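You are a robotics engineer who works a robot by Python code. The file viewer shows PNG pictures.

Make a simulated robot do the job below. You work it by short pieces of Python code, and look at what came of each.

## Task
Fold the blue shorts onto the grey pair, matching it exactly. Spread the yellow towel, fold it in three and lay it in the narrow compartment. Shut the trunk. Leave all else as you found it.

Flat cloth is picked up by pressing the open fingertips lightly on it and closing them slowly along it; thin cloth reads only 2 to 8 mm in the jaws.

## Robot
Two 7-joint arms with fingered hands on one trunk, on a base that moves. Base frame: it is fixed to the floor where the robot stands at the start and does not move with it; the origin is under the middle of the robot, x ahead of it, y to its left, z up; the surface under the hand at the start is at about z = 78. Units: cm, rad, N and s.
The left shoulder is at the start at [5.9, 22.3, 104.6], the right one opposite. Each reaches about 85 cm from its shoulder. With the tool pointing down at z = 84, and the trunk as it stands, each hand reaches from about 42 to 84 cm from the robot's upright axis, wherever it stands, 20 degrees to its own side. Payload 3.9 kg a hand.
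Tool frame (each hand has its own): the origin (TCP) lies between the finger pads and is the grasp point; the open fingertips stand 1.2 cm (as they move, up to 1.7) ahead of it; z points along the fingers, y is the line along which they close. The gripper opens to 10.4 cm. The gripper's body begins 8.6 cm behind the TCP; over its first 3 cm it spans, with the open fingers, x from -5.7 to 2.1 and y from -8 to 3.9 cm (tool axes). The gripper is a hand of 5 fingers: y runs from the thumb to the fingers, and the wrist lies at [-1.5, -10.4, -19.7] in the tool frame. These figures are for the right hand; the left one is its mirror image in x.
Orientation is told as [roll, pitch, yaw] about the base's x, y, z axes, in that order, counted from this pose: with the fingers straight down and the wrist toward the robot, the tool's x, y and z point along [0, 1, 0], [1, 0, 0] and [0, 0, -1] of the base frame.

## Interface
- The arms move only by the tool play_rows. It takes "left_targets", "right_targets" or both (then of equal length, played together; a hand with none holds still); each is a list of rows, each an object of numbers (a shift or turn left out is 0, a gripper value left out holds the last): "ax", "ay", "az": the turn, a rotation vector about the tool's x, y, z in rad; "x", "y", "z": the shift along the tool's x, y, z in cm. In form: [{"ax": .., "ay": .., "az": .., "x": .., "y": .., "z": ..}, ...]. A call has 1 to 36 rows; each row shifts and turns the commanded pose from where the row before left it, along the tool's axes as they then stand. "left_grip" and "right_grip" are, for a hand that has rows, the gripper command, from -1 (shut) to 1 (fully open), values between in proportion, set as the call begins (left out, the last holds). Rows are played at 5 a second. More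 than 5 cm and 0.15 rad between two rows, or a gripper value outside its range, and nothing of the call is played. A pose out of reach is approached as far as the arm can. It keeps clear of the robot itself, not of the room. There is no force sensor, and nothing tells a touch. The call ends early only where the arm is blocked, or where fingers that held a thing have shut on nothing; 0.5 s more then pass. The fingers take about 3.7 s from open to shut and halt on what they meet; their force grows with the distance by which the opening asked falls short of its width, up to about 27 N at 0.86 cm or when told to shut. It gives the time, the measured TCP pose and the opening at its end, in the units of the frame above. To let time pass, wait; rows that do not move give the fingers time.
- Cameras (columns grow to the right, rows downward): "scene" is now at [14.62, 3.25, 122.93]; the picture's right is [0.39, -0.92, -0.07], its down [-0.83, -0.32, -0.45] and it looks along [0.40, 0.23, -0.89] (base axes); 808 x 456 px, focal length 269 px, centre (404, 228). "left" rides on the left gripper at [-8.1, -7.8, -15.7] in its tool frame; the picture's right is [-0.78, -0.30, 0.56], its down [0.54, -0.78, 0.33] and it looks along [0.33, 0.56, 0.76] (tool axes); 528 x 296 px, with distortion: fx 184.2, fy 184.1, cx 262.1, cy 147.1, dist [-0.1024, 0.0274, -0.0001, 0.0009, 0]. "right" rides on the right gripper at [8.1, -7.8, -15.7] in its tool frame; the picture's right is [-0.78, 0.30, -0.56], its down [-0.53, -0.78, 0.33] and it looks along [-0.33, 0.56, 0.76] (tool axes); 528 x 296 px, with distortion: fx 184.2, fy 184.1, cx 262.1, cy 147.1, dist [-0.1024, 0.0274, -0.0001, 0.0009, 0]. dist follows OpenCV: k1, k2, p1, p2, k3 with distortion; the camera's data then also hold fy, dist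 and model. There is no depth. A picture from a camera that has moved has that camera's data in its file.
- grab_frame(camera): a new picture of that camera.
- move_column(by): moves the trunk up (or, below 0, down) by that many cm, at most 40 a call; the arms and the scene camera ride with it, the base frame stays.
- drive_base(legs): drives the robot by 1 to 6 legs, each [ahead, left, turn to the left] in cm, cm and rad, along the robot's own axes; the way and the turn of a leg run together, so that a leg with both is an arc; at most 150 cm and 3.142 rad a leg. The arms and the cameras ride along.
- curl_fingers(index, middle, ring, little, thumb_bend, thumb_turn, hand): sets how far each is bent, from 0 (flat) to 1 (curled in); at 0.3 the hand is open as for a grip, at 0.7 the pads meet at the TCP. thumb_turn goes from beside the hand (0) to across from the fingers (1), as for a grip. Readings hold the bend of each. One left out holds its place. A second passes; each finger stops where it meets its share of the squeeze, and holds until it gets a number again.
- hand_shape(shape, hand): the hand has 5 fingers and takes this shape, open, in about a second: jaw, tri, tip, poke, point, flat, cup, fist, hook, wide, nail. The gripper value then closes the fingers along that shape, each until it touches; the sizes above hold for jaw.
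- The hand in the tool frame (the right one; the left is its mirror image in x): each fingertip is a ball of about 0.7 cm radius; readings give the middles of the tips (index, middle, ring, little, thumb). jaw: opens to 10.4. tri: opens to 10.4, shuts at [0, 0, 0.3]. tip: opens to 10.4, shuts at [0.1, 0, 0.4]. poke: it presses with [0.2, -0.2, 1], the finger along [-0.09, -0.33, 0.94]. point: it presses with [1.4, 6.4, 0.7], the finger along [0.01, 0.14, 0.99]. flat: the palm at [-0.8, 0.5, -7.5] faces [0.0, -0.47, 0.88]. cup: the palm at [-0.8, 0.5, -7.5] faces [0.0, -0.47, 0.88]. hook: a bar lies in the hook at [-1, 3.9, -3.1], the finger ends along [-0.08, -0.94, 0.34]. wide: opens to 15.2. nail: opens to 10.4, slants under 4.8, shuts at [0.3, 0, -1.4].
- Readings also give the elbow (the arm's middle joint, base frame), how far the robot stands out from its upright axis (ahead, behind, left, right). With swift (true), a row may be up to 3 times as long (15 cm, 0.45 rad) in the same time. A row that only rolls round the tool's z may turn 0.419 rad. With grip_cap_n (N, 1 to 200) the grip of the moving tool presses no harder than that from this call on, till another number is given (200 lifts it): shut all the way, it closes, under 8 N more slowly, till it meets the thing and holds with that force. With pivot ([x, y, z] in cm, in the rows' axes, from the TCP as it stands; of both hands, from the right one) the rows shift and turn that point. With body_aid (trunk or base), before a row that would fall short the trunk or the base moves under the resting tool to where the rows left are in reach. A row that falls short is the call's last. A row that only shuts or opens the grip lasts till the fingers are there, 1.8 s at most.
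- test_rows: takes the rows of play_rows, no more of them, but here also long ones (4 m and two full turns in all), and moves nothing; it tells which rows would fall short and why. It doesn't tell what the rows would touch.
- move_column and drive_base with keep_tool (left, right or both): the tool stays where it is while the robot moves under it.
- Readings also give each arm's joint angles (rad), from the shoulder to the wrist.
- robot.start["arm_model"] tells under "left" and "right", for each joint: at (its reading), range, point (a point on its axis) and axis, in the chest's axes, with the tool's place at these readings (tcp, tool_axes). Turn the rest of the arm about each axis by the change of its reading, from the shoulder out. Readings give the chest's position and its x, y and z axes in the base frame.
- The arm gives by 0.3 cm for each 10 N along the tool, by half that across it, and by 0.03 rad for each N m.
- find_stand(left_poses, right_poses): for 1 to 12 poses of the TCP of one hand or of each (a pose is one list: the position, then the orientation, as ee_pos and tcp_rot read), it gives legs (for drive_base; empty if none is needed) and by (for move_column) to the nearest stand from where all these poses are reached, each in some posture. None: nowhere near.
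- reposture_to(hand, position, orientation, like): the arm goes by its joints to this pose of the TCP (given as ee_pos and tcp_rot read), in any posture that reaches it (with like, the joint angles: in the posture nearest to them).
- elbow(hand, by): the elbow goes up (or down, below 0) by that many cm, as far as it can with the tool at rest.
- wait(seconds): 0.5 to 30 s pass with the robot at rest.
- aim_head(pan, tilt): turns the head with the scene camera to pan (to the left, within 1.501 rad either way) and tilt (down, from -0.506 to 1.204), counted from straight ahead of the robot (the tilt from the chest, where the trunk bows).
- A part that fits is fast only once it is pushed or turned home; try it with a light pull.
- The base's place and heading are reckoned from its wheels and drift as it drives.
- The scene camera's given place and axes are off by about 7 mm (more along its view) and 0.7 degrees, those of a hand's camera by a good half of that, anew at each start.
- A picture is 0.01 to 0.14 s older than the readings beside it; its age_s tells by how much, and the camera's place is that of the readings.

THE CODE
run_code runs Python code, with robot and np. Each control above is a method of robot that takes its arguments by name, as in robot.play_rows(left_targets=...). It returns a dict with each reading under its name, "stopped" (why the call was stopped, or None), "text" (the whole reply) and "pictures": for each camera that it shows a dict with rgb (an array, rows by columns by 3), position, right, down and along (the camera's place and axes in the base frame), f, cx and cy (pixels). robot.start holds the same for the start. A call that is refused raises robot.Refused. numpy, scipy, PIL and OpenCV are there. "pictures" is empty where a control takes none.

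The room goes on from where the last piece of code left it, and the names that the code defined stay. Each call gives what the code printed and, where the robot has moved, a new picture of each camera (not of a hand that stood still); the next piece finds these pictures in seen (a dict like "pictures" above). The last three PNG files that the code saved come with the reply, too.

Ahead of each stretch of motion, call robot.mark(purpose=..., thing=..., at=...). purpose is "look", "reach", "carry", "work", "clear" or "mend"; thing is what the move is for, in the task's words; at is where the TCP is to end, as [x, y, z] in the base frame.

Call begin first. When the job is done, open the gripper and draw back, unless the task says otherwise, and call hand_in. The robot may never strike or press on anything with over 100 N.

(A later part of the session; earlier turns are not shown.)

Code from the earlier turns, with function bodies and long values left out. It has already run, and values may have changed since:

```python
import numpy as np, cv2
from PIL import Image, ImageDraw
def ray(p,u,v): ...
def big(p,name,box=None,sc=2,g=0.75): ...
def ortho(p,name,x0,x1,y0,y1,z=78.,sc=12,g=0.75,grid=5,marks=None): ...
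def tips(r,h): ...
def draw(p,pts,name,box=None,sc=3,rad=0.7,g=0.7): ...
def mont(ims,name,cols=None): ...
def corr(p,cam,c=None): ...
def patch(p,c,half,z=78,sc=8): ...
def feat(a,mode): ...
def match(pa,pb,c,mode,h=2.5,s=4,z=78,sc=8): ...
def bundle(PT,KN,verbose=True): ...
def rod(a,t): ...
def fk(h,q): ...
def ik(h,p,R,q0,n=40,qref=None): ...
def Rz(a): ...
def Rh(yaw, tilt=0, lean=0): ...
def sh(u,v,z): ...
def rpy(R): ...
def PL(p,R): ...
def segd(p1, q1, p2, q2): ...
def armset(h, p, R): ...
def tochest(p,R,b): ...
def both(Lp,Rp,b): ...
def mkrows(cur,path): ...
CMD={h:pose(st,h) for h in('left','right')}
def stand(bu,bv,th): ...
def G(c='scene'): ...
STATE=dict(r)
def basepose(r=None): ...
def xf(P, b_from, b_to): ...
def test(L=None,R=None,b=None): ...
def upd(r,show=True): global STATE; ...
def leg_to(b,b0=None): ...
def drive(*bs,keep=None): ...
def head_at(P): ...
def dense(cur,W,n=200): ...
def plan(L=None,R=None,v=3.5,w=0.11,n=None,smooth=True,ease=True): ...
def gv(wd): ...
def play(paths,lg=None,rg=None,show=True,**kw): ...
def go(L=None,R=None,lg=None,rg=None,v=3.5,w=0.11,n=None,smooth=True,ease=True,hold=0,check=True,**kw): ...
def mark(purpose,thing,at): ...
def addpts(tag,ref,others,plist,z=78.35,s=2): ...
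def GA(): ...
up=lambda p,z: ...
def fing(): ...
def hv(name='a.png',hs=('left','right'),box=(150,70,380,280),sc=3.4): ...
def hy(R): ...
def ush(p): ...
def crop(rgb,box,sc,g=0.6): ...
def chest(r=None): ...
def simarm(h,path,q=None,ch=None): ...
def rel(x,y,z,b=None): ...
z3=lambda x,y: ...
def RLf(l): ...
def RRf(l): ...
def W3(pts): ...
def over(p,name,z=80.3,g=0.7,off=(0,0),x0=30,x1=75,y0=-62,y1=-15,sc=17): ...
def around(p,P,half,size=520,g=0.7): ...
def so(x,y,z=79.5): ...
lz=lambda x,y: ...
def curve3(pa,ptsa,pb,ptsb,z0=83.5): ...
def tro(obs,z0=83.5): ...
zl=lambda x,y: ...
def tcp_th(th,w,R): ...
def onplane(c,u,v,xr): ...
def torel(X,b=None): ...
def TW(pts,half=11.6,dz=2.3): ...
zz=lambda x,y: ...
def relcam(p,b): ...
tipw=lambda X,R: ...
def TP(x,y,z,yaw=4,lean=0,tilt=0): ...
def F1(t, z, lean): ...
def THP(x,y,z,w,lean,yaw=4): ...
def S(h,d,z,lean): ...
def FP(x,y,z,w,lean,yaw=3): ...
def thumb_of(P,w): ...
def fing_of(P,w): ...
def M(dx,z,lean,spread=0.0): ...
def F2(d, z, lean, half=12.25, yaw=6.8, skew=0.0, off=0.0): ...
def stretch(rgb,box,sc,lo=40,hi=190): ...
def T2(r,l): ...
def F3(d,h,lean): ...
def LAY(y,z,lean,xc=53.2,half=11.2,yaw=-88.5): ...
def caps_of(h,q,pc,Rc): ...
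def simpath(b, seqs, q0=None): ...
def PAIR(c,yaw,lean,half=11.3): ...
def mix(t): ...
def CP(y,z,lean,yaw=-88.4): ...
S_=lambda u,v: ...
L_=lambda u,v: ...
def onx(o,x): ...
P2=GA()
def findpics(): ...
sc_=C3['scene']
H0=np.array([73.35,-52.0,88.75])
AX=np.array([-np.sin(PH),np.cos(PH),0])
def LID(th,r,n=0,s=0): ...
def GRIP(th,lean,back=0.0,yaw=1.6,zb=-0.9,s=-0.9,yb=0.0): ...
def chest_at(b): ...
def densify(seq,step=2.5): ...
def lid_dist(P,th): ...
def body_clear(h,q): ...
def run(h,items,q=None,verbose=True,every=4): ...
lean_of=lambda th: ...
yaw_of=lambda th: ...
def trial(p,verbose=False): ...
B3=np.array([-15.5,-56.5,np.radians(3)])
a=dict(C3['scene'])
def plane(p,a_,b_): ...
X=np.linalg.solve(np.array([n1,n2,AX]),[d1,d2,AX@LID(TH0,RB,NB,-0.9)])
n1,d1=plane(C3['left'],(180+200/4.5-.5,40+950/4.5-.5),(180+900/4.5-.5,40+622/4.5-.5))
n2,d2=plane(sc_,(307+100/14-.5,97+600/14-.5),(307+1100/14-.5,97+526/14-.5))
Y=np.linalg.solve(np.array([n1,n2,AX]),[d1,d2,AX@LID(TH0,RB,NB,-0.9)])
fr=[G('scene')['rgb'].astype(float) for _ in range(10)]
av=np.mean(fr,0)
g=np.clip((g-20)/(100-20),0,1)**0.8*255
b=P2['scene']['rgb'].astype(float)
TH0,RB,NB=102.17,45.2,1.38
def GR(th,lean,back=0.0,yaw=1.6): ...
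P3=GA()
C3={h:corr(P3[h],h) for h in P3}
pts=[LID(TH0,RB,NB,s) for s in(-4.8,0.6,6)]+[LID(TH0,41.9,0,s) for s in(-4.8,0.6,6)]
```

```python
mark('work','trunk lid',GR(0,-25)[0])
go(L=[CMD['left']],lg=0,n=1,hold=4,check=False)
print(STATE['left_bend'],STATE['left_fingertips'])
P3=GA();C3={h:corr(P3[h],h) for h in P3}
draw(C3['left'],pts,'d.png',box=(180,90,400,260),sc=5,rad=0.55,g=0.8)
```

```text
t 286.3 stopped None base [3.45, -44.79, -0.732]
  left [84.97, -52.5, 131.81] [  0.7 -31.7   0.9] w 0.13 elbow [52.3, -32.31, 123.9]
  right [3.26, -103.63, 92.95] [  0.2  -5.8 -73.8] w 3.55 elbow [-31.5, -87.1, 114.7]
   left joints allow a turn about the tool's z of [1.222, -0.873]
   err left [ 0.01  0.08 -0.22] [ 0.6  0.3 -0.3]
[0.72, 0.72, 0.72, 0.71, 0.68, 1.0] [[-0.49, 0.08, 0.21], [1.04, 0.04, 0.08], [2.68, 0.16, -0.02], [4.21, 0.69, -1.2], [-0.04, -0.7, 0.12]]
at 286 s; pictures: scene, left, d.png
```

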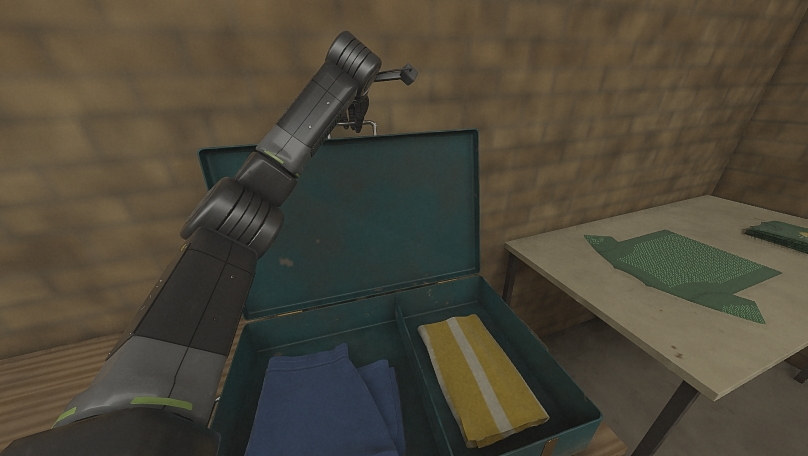

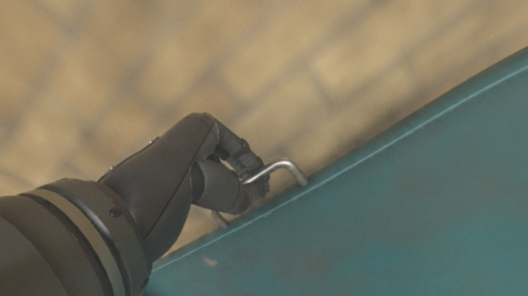

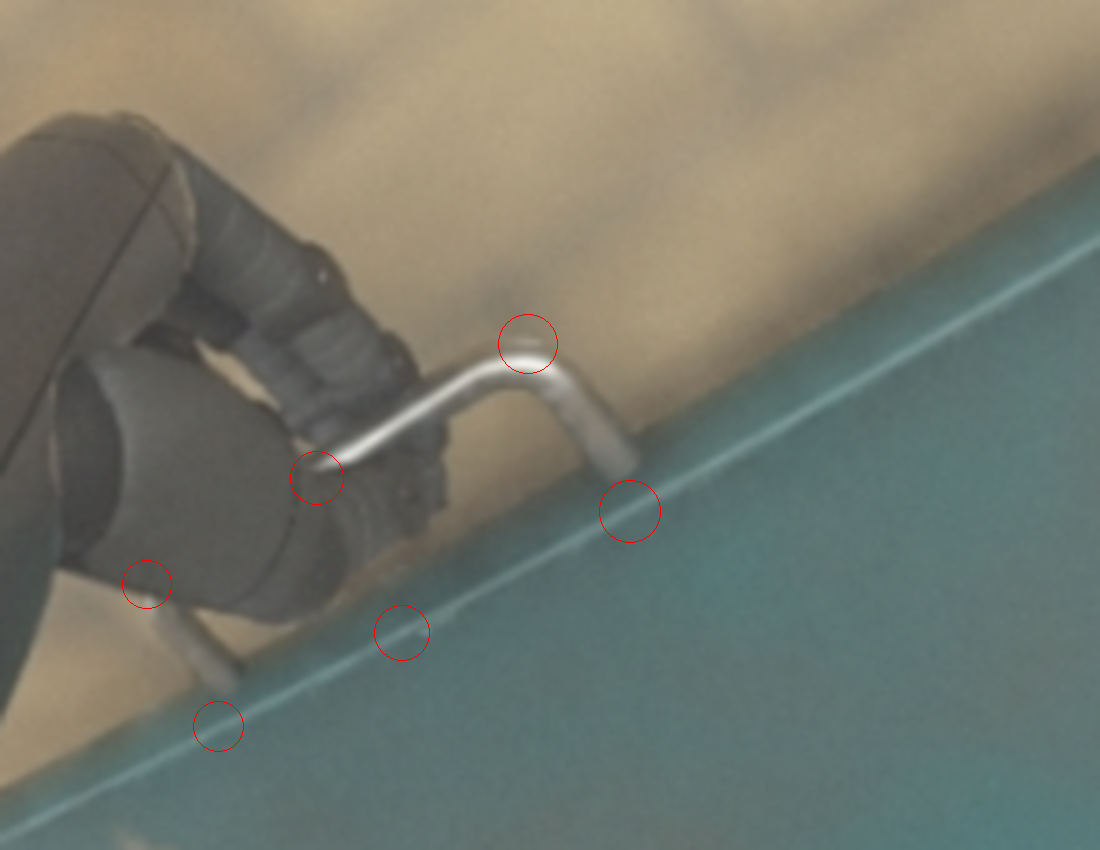

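```python
print(trial([75,-62,-7,B3[0],B3[1],3,-25,0,-38]))
def GR(th,lean,back=0.0,yaw=1.6,zb=-1.3): return GRIP(th,lean,back=back,yaw=yaw,zb=zb,s=-0.9,yb=-0.4)
ths=np.linspace(TH0,75,8)[1:]
W=[GR(t,np.interp(t,[75,TH0],[-62,-32]),yaw=np.interp(t,[75,TH0],[-7,1.6])) for t in ths]
go(L=W,v=1.9,w=0.06,hold=1)
print(STATE['left_bend'],STATE['left_fingertips'],STATE['left_joint angles'])
P3=GA();C3={h:corr(P3[h],h) for h in P3}
def lidpts(th): return [LID(th,RB,NB,s) for s in(-4.8,0.6,6)]+[LID(th,41.9,0,s) for s in(-20,-4.8,0.6,6)]
draw(C3['left'],lidpts(75),'d.png',box=(180,90,400,260),sc=5,rad=0.55,g=0.8)
```

```text
0.1908307800945305
t 289.4 stopped None base [3.45, -44.79, -0.732]
  left [64.54, -53.3, 132.46] [ -0.2 -61.8  -6.7] w 0.0 elbow [52.8, -24.2, 118.8]
  right [3.35, -103.61, 92.95] [  0.1  -5.8 -73.8] w 3.55 elbow [-31.5, -87.1, 114.8]
   left joints allow a turn about the tool's z of [4.363, -0.175]
   err left [ 0.2   0.05 -0.05] [-0.1  0.2  0.1]
[0.71, 0.73, 0.73, 0.71, 0.69, 1.0] [[-0.53, 0.18, 0.34], [1.07, -0.18, 0.12], [2.66, -0.27, -0.22], [4.35, 0.34, -1.24], [0.0, -0.64, 0.2]] [1.731, 0.955, -1.065, 2.147, 0.11, -1.806, 1.061]
at 289 s; pictures: scene, left, d.png
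```

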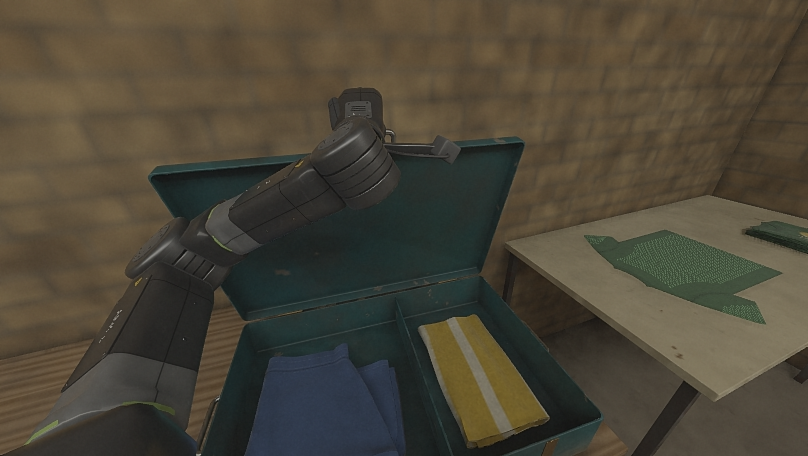

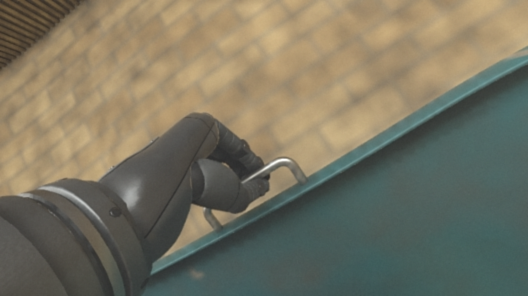

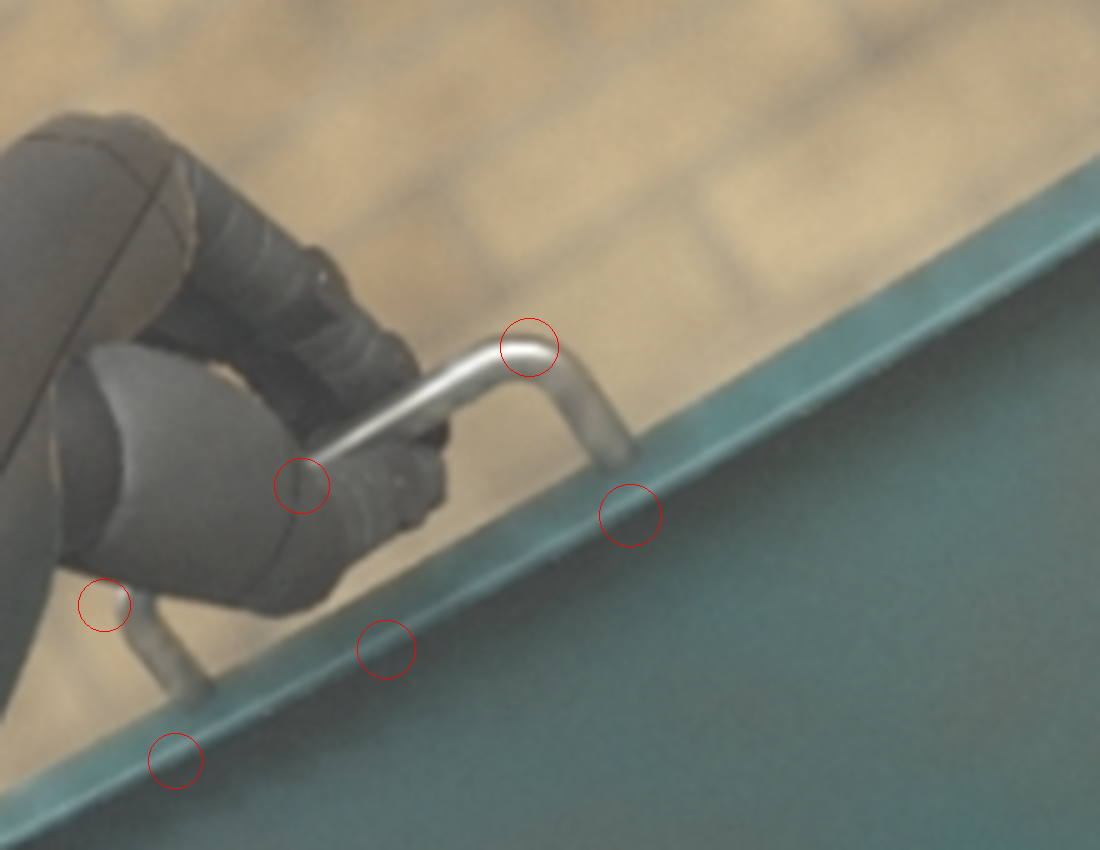

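```python
keepL=CMD['left']
r=drive(B3,keep='left')
print(STATE['left_bend'],STATE['left_fingertips'],STATE['left_joint angles'],keepL[0])
P3=GA();C3={h:corr(P3[h],h) for h in P3}
draw(C3['left'],lidpts(75.4),'d.png',box=(180,90,400,260),sc=5,rad=0.55,g=0.8)
rim=[LID(0,r_,0,s) for r_ in(0,41.9) for s in(-31.9,-15,0,15,33.3)]+[LID(75.4,41.9,0,s) for s in(-31.9,33.3)]
draw(C3['scene'],rim,'a.png',box=(330,90,808,456),sc=3.2,rad=0.5,g=0.65)
```

```text
t 296.1 stopped None base [-15.32, -56.2, 0.038]
  left [65.03, -54.24, 132.41] [ -0.1 -61.6  -7.5] w 0.0 elbow [19.2, -34.2, 121.7]
  right [25.59, -99.17, 92.92] [  0.2  -5.8 -30. ] w 3.55 elbow [-11.1, -111.3, 115.0]
[0.72, 0.73, 0.73, 0.71, 0.69, 1.0] [[-0.51, 0.13, 0.33], [1.07, -0.18, 0.12], [2.58, -0.25, -0.23], [4.41, 0.24, -1.26], [0.14, -0.73, 0.21]] [1.773, 0.014, -1.147, 0.712, 0.136, -0.553, 1.063] [ 64.34 -53.35 132.51]
at 296 s; pictures: scene, right, left, d.png, a.png
```

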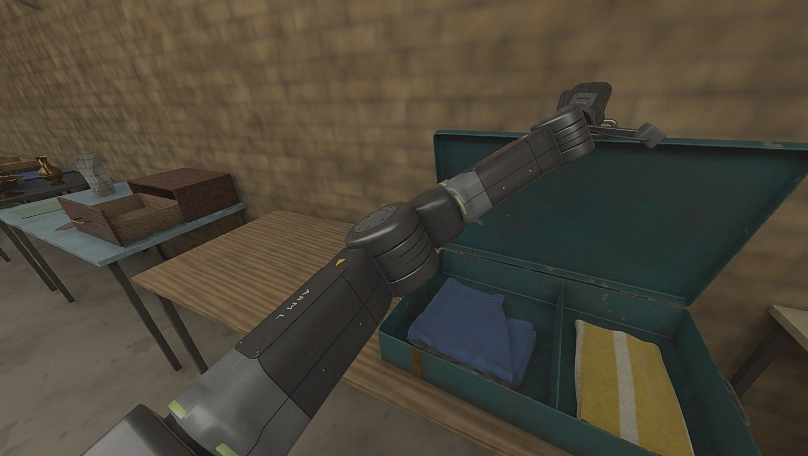

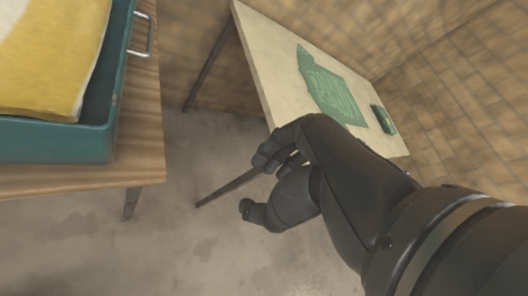

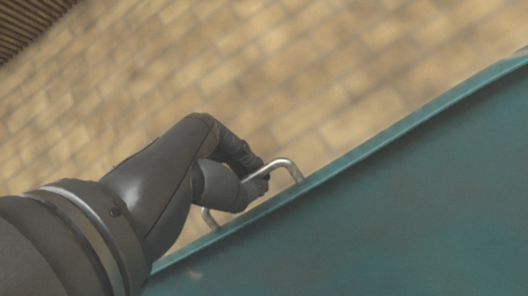

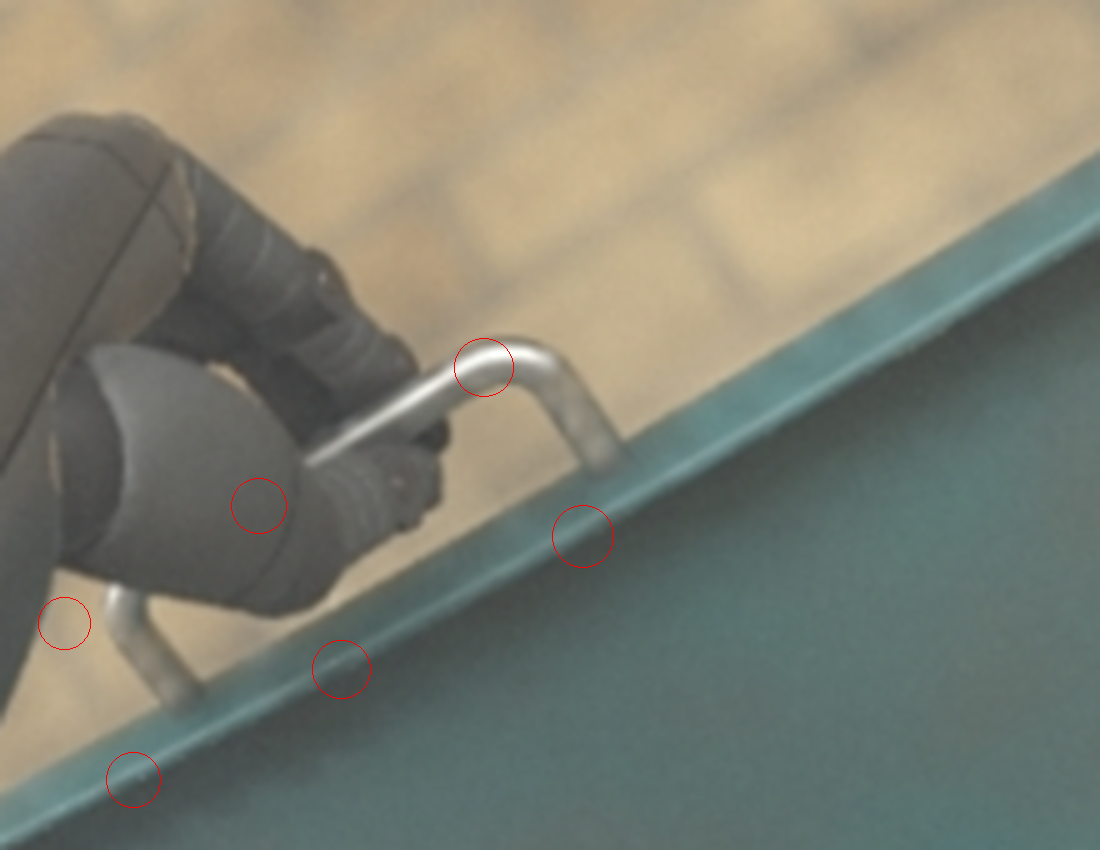

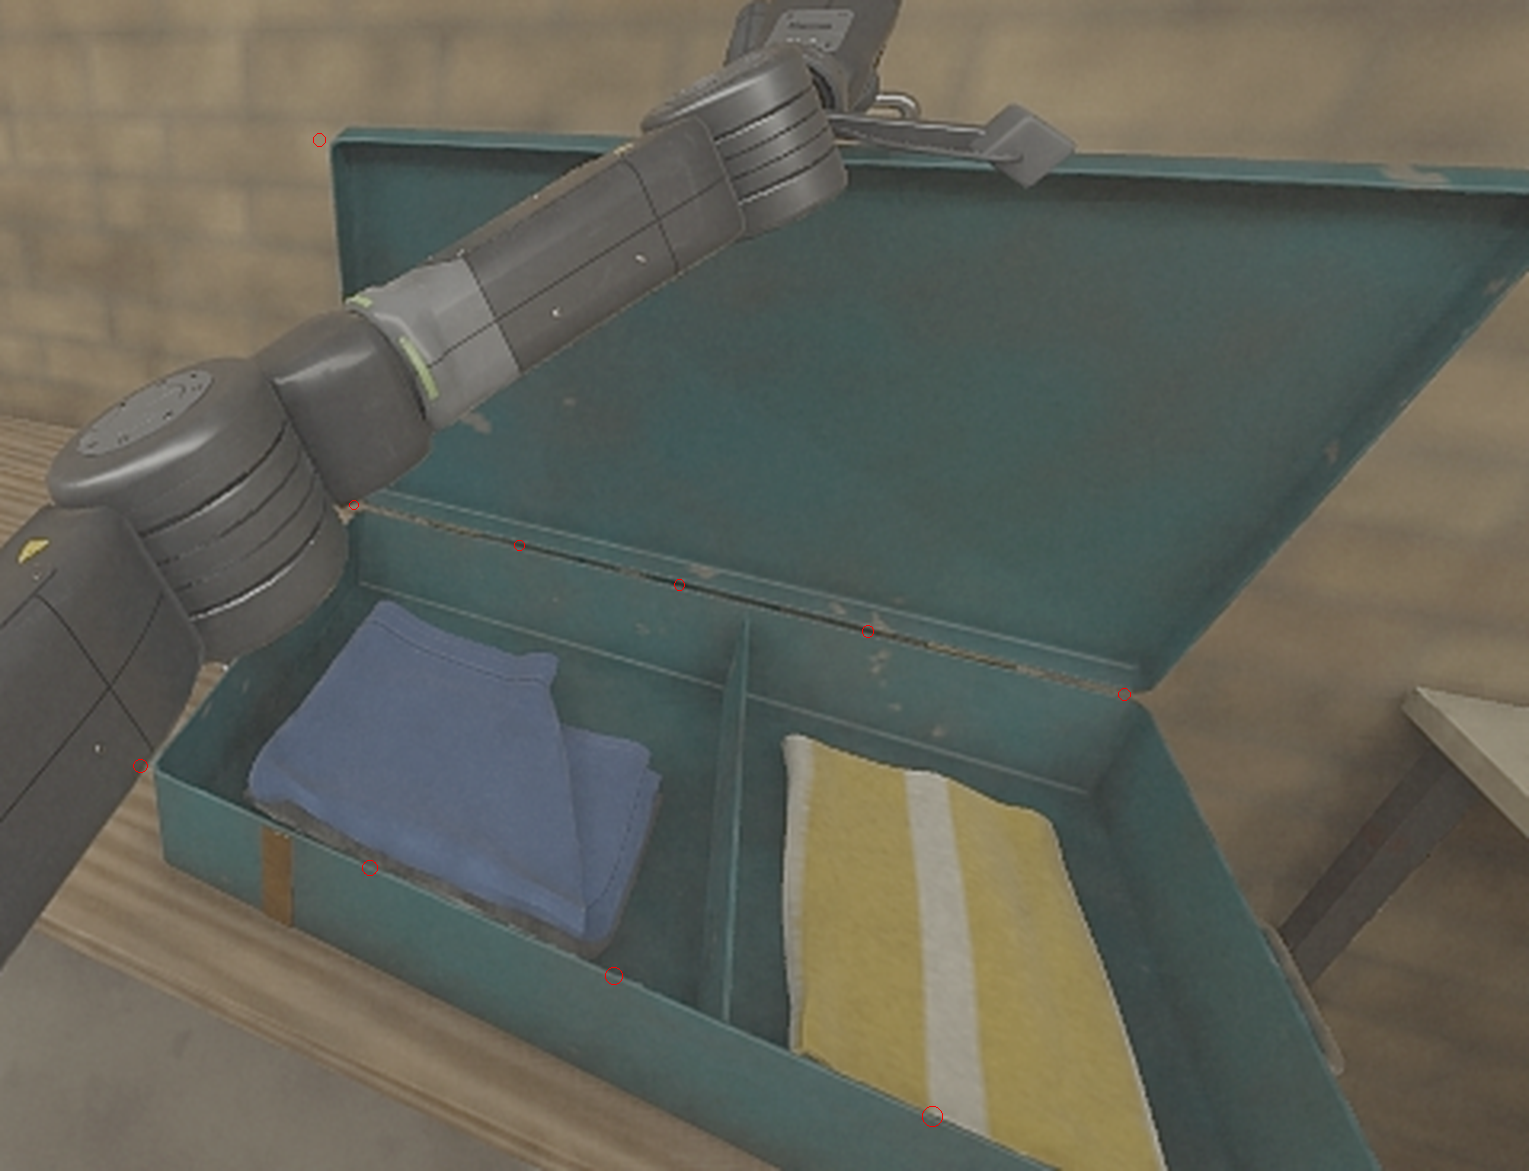

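```python
mk=[LID(0,r_,0,s) for r_ in(0,41.9) for s in(-31.9,-15,0,15,33.3)]
ims=[ortho(C3[h],None,26,80,-92,-16,z=88.7,sc=11,g=0.6,grid=2,marks=mk) for h in('scene','right')]
mont(ims,'e.png',2)
print(C3['scene']['position'],C3['right']['position'])
```

```text
[ -4.86 -51.25 139.73] [ 21.47 -87.77 108.07]
at 296 s; pictures: e.png
```

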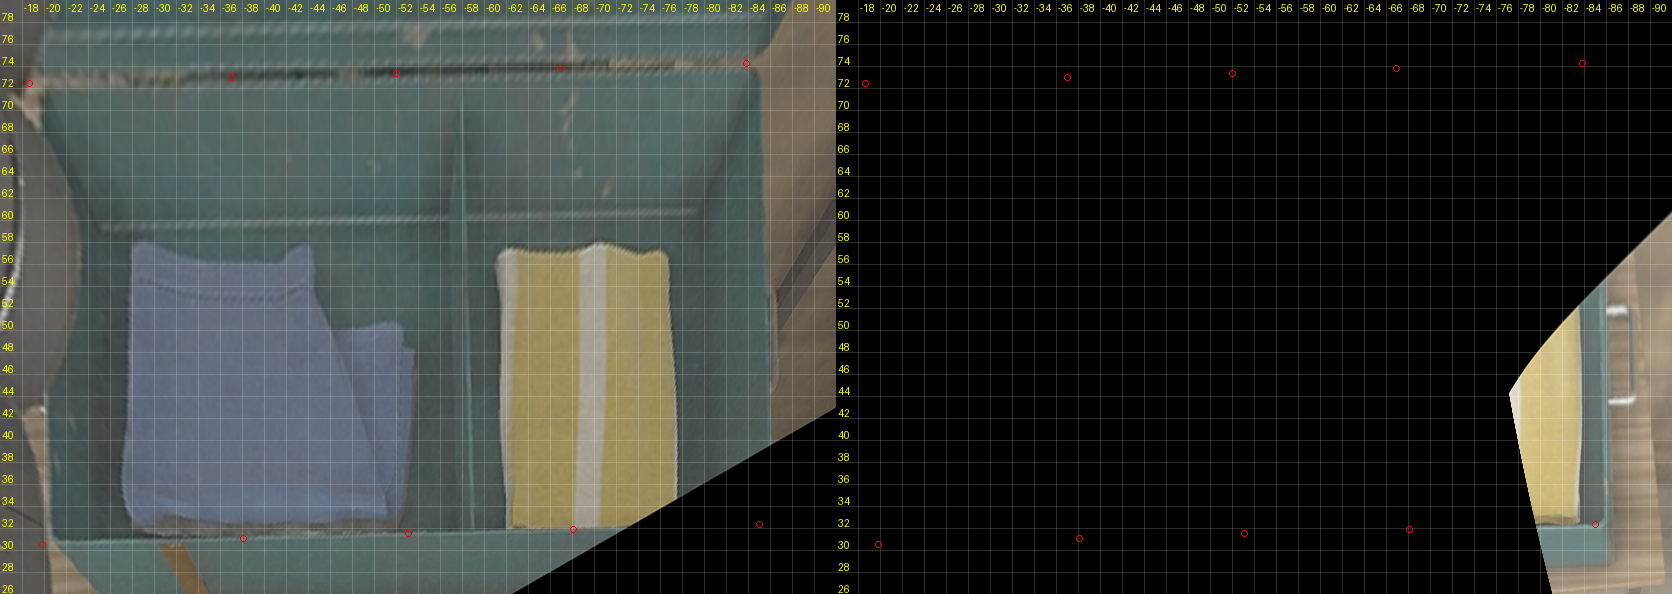

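```python
H0=H0+np.array([0.15,-0.85,0])
lf=lambda t:np.interp(t,[0,37,75.7],[-32,-41,-61.6]); yf=lambda t:np.interp(t,[0,40,75.7],[1.4,0,-7.3])
print(GR(75.7,lf(75.7),yaw=yf(75.7))[0],CMD['left'][0])
ths=np.linspace(75.7,6,16)[1:]
W=[GR(t,lf(t),yaw=yf(t)) for t in ths]
bN=basepose()
q,w=run('left',[(GR(t,lf(t),yaw=yf(t)),bN,t) for t in np.linspace(75.7,-0.5,30)],every=6);print(w)
assert w[0]<0.1 and w[3]>0.08
mark('work','trunk lid',GR(0,-32)[0])
go(L=W,v=2.1,w=0.06,hold=1)
print(STATE['left_bend'],STATE['left_fingertips'],STATE['left_joint angles'])
P3=GA();C3={h:corr(P3[h],h) for h in P3}
draw(C3['left'],lidpts(6),'d.png',box=(150,40,450,280),sc=4,rad=0.55,g=0.8)
```

```text
[ 65.02 -54.19 132.62] [ 65.03 -54.24 132.41]
76 [ 65. -54. 133.] [ 1.78  0.01 -1.15  0.7   0.14 -0.55  1.06] E [ 19. -35. 122.] err 0.0 lid 14.2 body 9.3
60 [ 53. -54. 128.] [ 1.68  0.24 -1.15  1.43  0.21 -1.15  1.09] E [ 19. -27. 119.] err 0.0 lid 15.9 body 12.0
44 [ 43. -55. 121.] [ 1.59  0.31 -1.17  1.85  0.24 -1.56  1.19] E [ 19. -25. 116.] err 0.0 lid 16.9 body 12.7
28 [ 36. -55. 111.] [ 1.45  0.32 -1.28  2.13  0.17 -1.81  1.33] E [ 18. -25. 111.] err 0.0 lid 11.8 body 12.7
13 [ 31. -55.  99.] [ 1.25  0.33 -1.49  2.22 -0.03 -1.87  1.48] E [ 16. -24. 105.] err 0.0 lid 10.5 body 10.9
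0 [ 29. -55.  89.] [ 1.09  0.35 -1.66  2.12 -0.2  -1.78  1.61] E [ 14. -24. 100.] err 0.0 lid 12.9 body 10.5
[ 0.   10.47  9.32  0.13]
t 302.4 stopped None base [-15.31, -56.2, 0.038]
  left [29.92, -54.98, 94.17] [  0.  -33.6   0.7] w 0.0 elbow [15.0, -23.8, 102.3]
  right [25.57, -99.23, 92.87] [  0.2  -5.8 -30. ] w 3.55 elbow [-10.9, -111.3, 115.0]
   left joints allow a turn about the tool's z of [1.745, -0.873]
   err left [ 0.14 -0.    0.19] [ 0.  -0.1 -0.5]
[0.71, 0.73, 0.73, 0.71, 0.71, 1.0] [[-0.51, -0.02, 0.35], [1.14, -0.45, 0.08], [2.78, -0.28, -0.25], [4.34, 0.43, -1.13], [0.1, -0.6, 0.36]] [1.175, 0.346, -1.576, 2.196, -0.115, -1.829, 1.539]
at 302 s; pictures: scene, left, d.png
```

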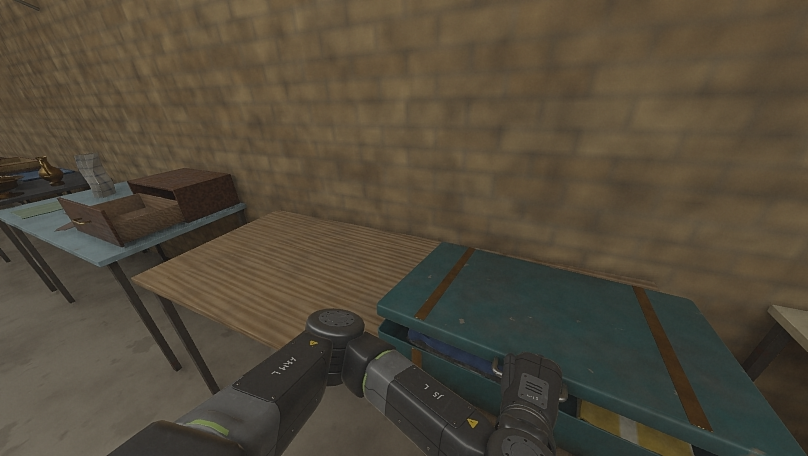

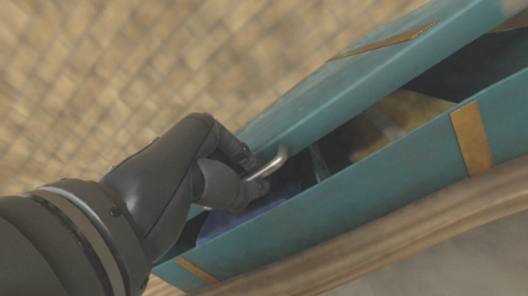

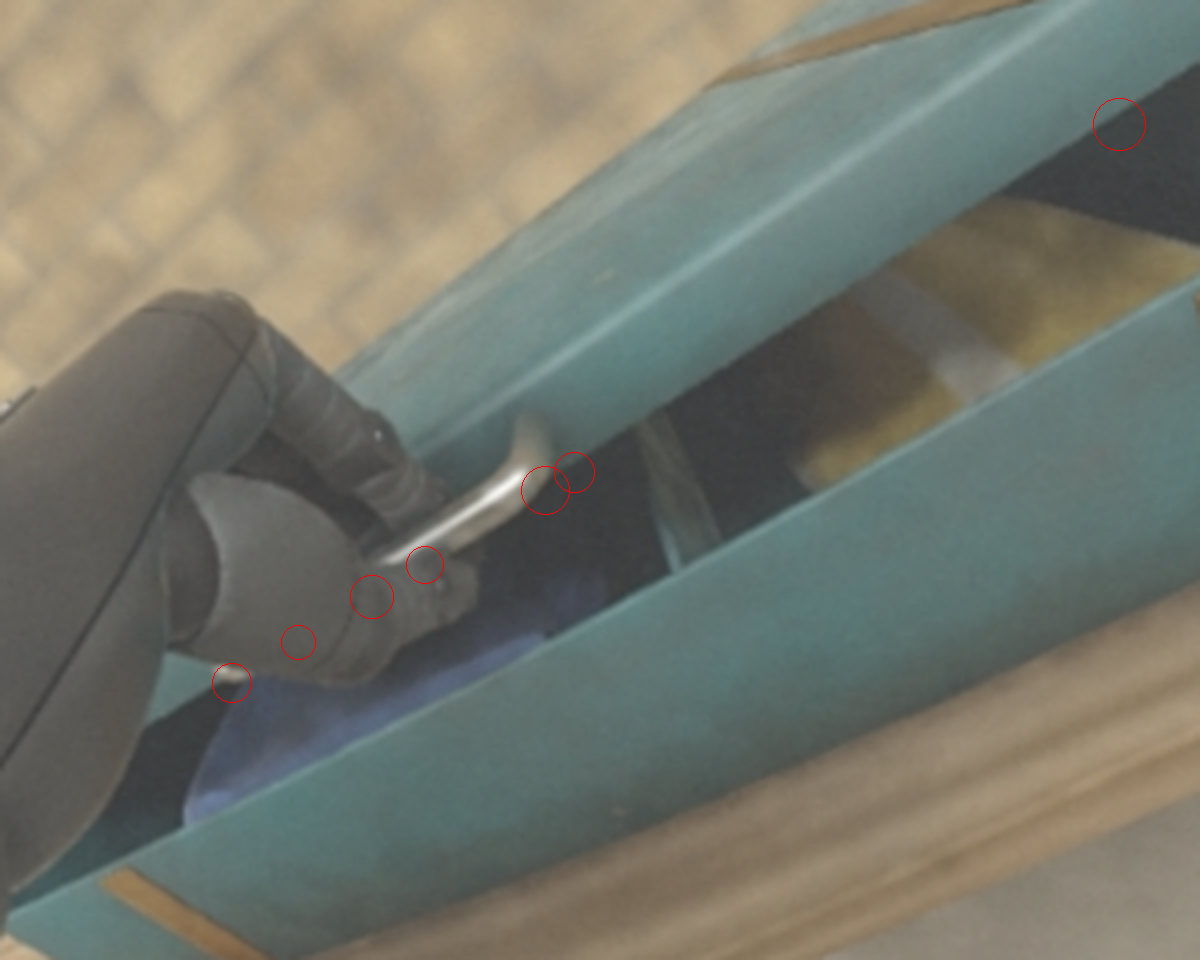

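```python
W=[GR(t,lf(t),yaw=yf(t)) for t in (3.5,1.2,-0.7)]
go(L=W,v=1.0,w=0.06,hold=2)
print(STATE['left_bend'],STATE['left_fingertips'])
P3=GA();C3={h:corr(P3[h],h) for h in P3}
draw(C3['left'],lidpts(0),'d.png',box=(150,0,528,280),sc=4,rad=0.55,g=0.8)
big(P3['right'],'e.png',box=(0,0,260,200),sc=4,g=0.8)
```

```text
t 304.7 stopped None base [-15.31, -56.2, 0.038]
  left [29.47, -54.98, 88.89] [ -0.3 -32.5   1.3] w 0.0 elbow [13.7, -23.6, 99.9]
  right [25.55, -99.21, 92.93] [  0.2  -5.8 -30. ] w 3.55 elbow [-10.9, -111.3, 115.0]
   left joints allow a turn about the tool's z of [1.92, -0.873]
   err left [0.11 0.01 0.2 ] [-0.2 -0.5 -0.2]
[0.71, 0.73, 0.73, 0.71, 0.7, 1.0] [[-0.64, -0.01, 0.33], [1.14, -0.45, 0.08], [2.78, -0.28, -0.25], [4.35, 0.5, -1.2], [0.03, -0.6, 0.27]]
at 305 s; pictures: scene, left, d.png, e.png
```

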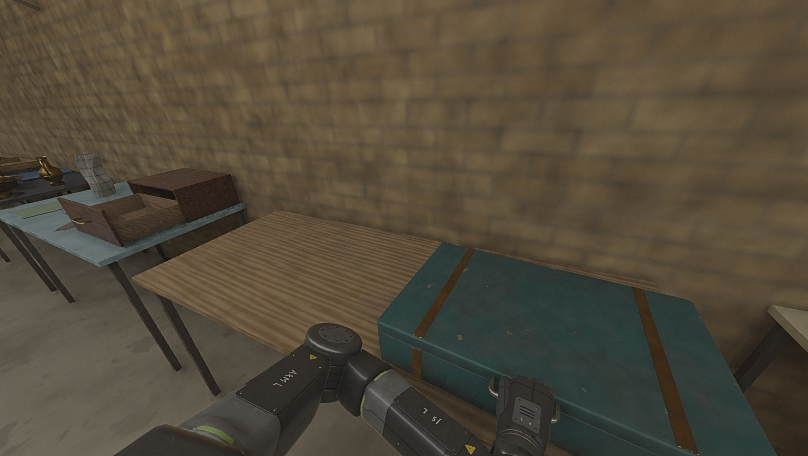

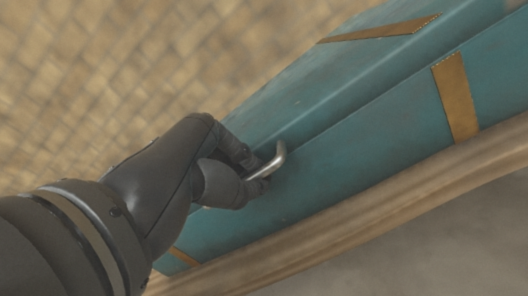

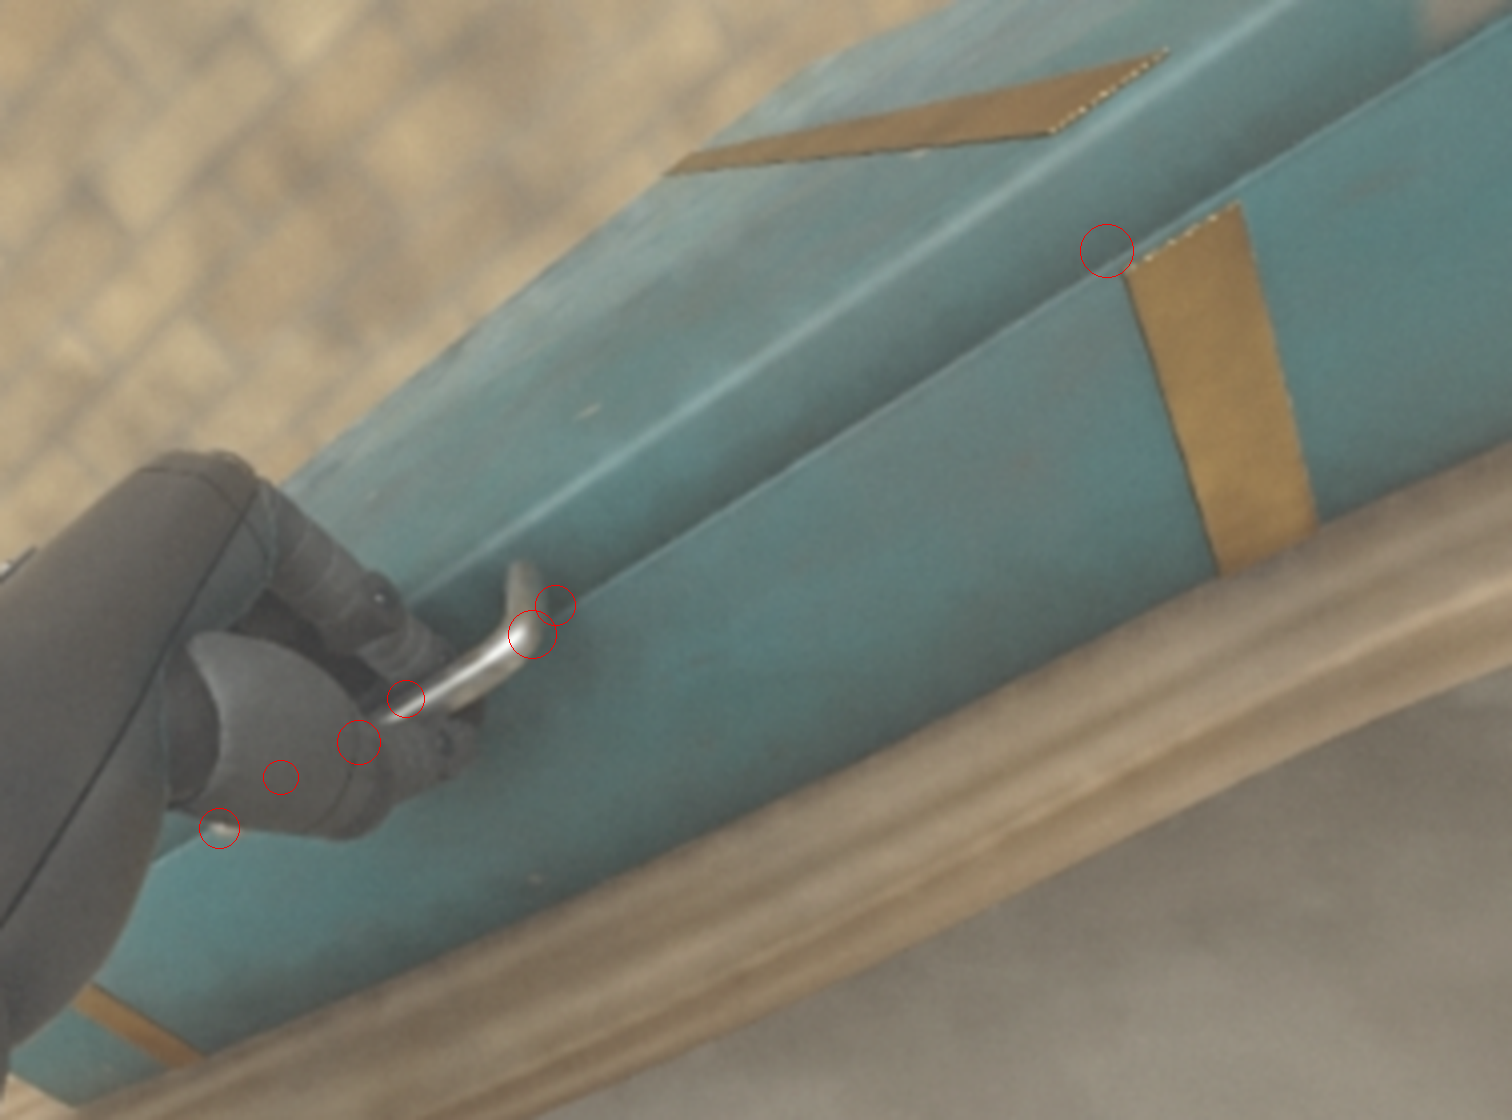

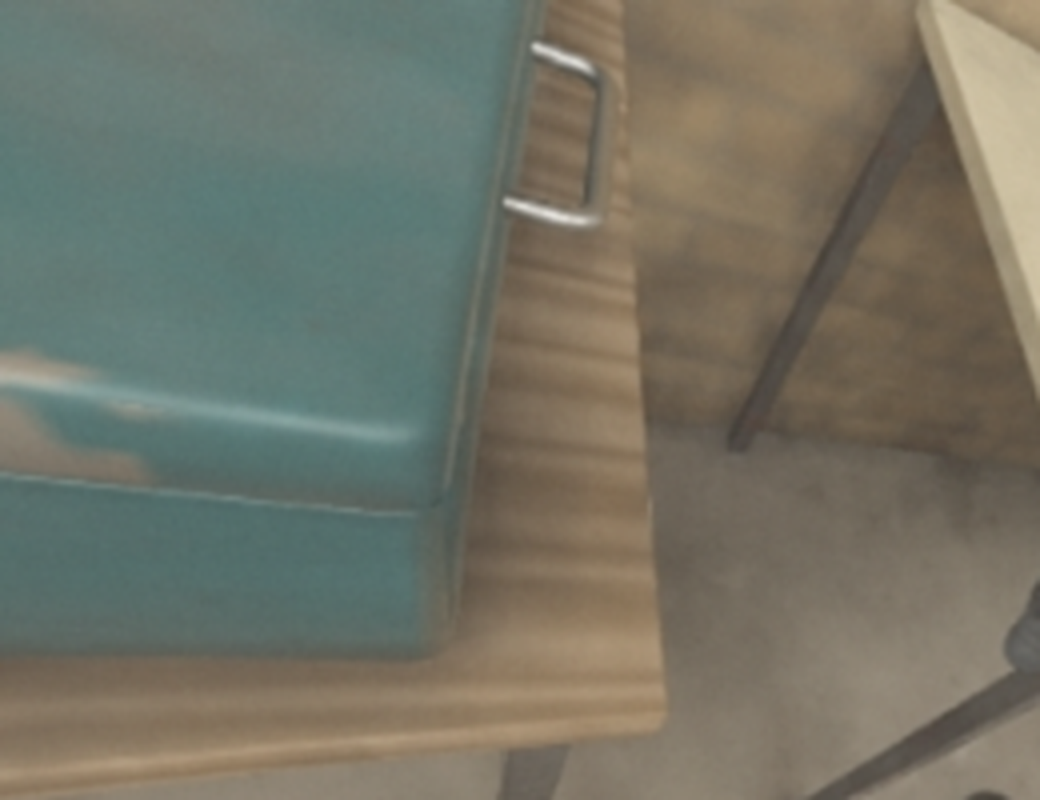

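```python
R0=Rh(1.4,0,-32); p0=np.array([28.65,CMD['left'][0][1],88.95]); zt=R0[:,2]
Wd=[(p0-3.2*zt,R0),(p0-3.2*zt+[-2.2,0.8,5],Rh(-3,0,-22)),(np.array([23.5,-52,103.]),Rh(-10,0,-8))]
print(test([(p0,R0)]+Wd))
q,w=run('left',[(p,basepose(),0) for p in densify([CMD['left'],(p0,R0)]+Wd)],every=2);print(w)
```

```text
every row is in reach
0 [ 29. -55.  89.] [ 1.09  0.35 -1.66  2.14 -0.2  -1.8   1.61] E [ 14. -24. 100.] err 0.0 lid 12.9 body 9.9
0 [ 26. -55.  94.] [ 1.14  0.35 -1.52  2.31 -0.   -1.91  1.5 ] E [ 15. -24. 102.] err 0.0 lid 12.8 body 7.7
0 [ 24. -53.  99.] [ 1.21  0.38 -1.27  2.38  0.37 -1.95  1.38] E [ 15. -23. 104.] err 0.0 lid 13.6 body 8.2
0 [ 24. -52. 103.] [ 1.3   0.41 -1.06  2.34  0.75 -1.96  1.28] E [ 16. -22. 107.] err 0.0 lid 15.3 body 10.4
[ 0.   12.65  7.56  0.05]
at 305 s; pictures: scene
```

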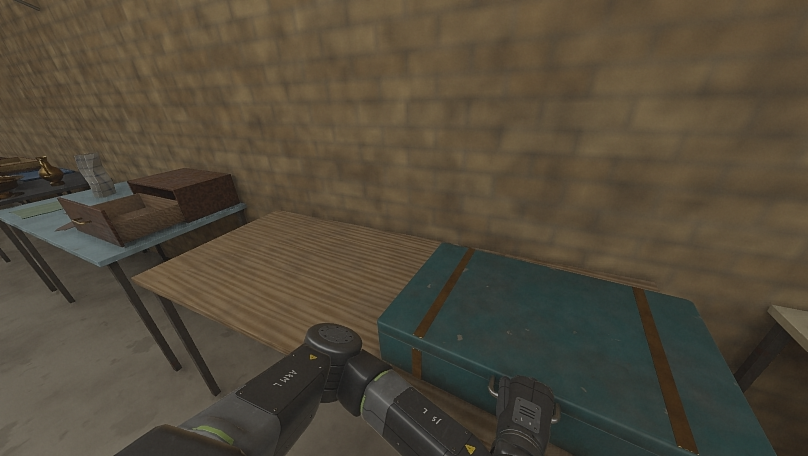

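```python
mark('clear','trunk lid',Wd[-1][0])
go(L=[(p0,R0)],lg=2.4,n=3,ease=False,hold=2,check=False,show=False)
print(STATE['left_gripper_width'],tips(STATE,'left').round(2))
assert STATE['left_gripper_width']>1.8
go(L=Wd[:1],n=3,ease=False,check=False,show=False)
go(L=Wd[1:],lg=7.0,v=2.2,w=0.08,hold=2,check=False)
P4=GA();C4={h:corr(P4[h],h) for h in P4}
big(P4['scene'],'a.png',sc=2,g=0.7)
mont([crop(P4[h]['rgb'],(0,0,528,296),1.8,0.85) for h in('left','right')],'c.png',1)
```

```text
2.5 [[ 30.29 -55.54  89.88]
 [ 29.91 -53.96  89.83]
 [ 29.97 -52.27  90.25]
 [ 29.47 -50.72  91.29]
 [ 26.84 -55.13  87.87]]
t 310.2 stopped None base [-15.31, -56.2, 0.038]
  left [23.45, -51.98, 103.06] [  0.   -8.4 -10. ] w 6.95 elbow [16.3, -20.3, 110.4]
  right [25.47, -99.24, 92.96] [  0.2  -5.9 -30. ] w 3.55 elbow [-10.9, -111.3, 115.0]
   left joints allow a turn about the tool's z of [4.363, -2.094]
   err left [-0.05  0.02  0.06] [-0.1 -0.4 -0. ]
at 310 s; pictures: scene, left, a.png, c.png
```

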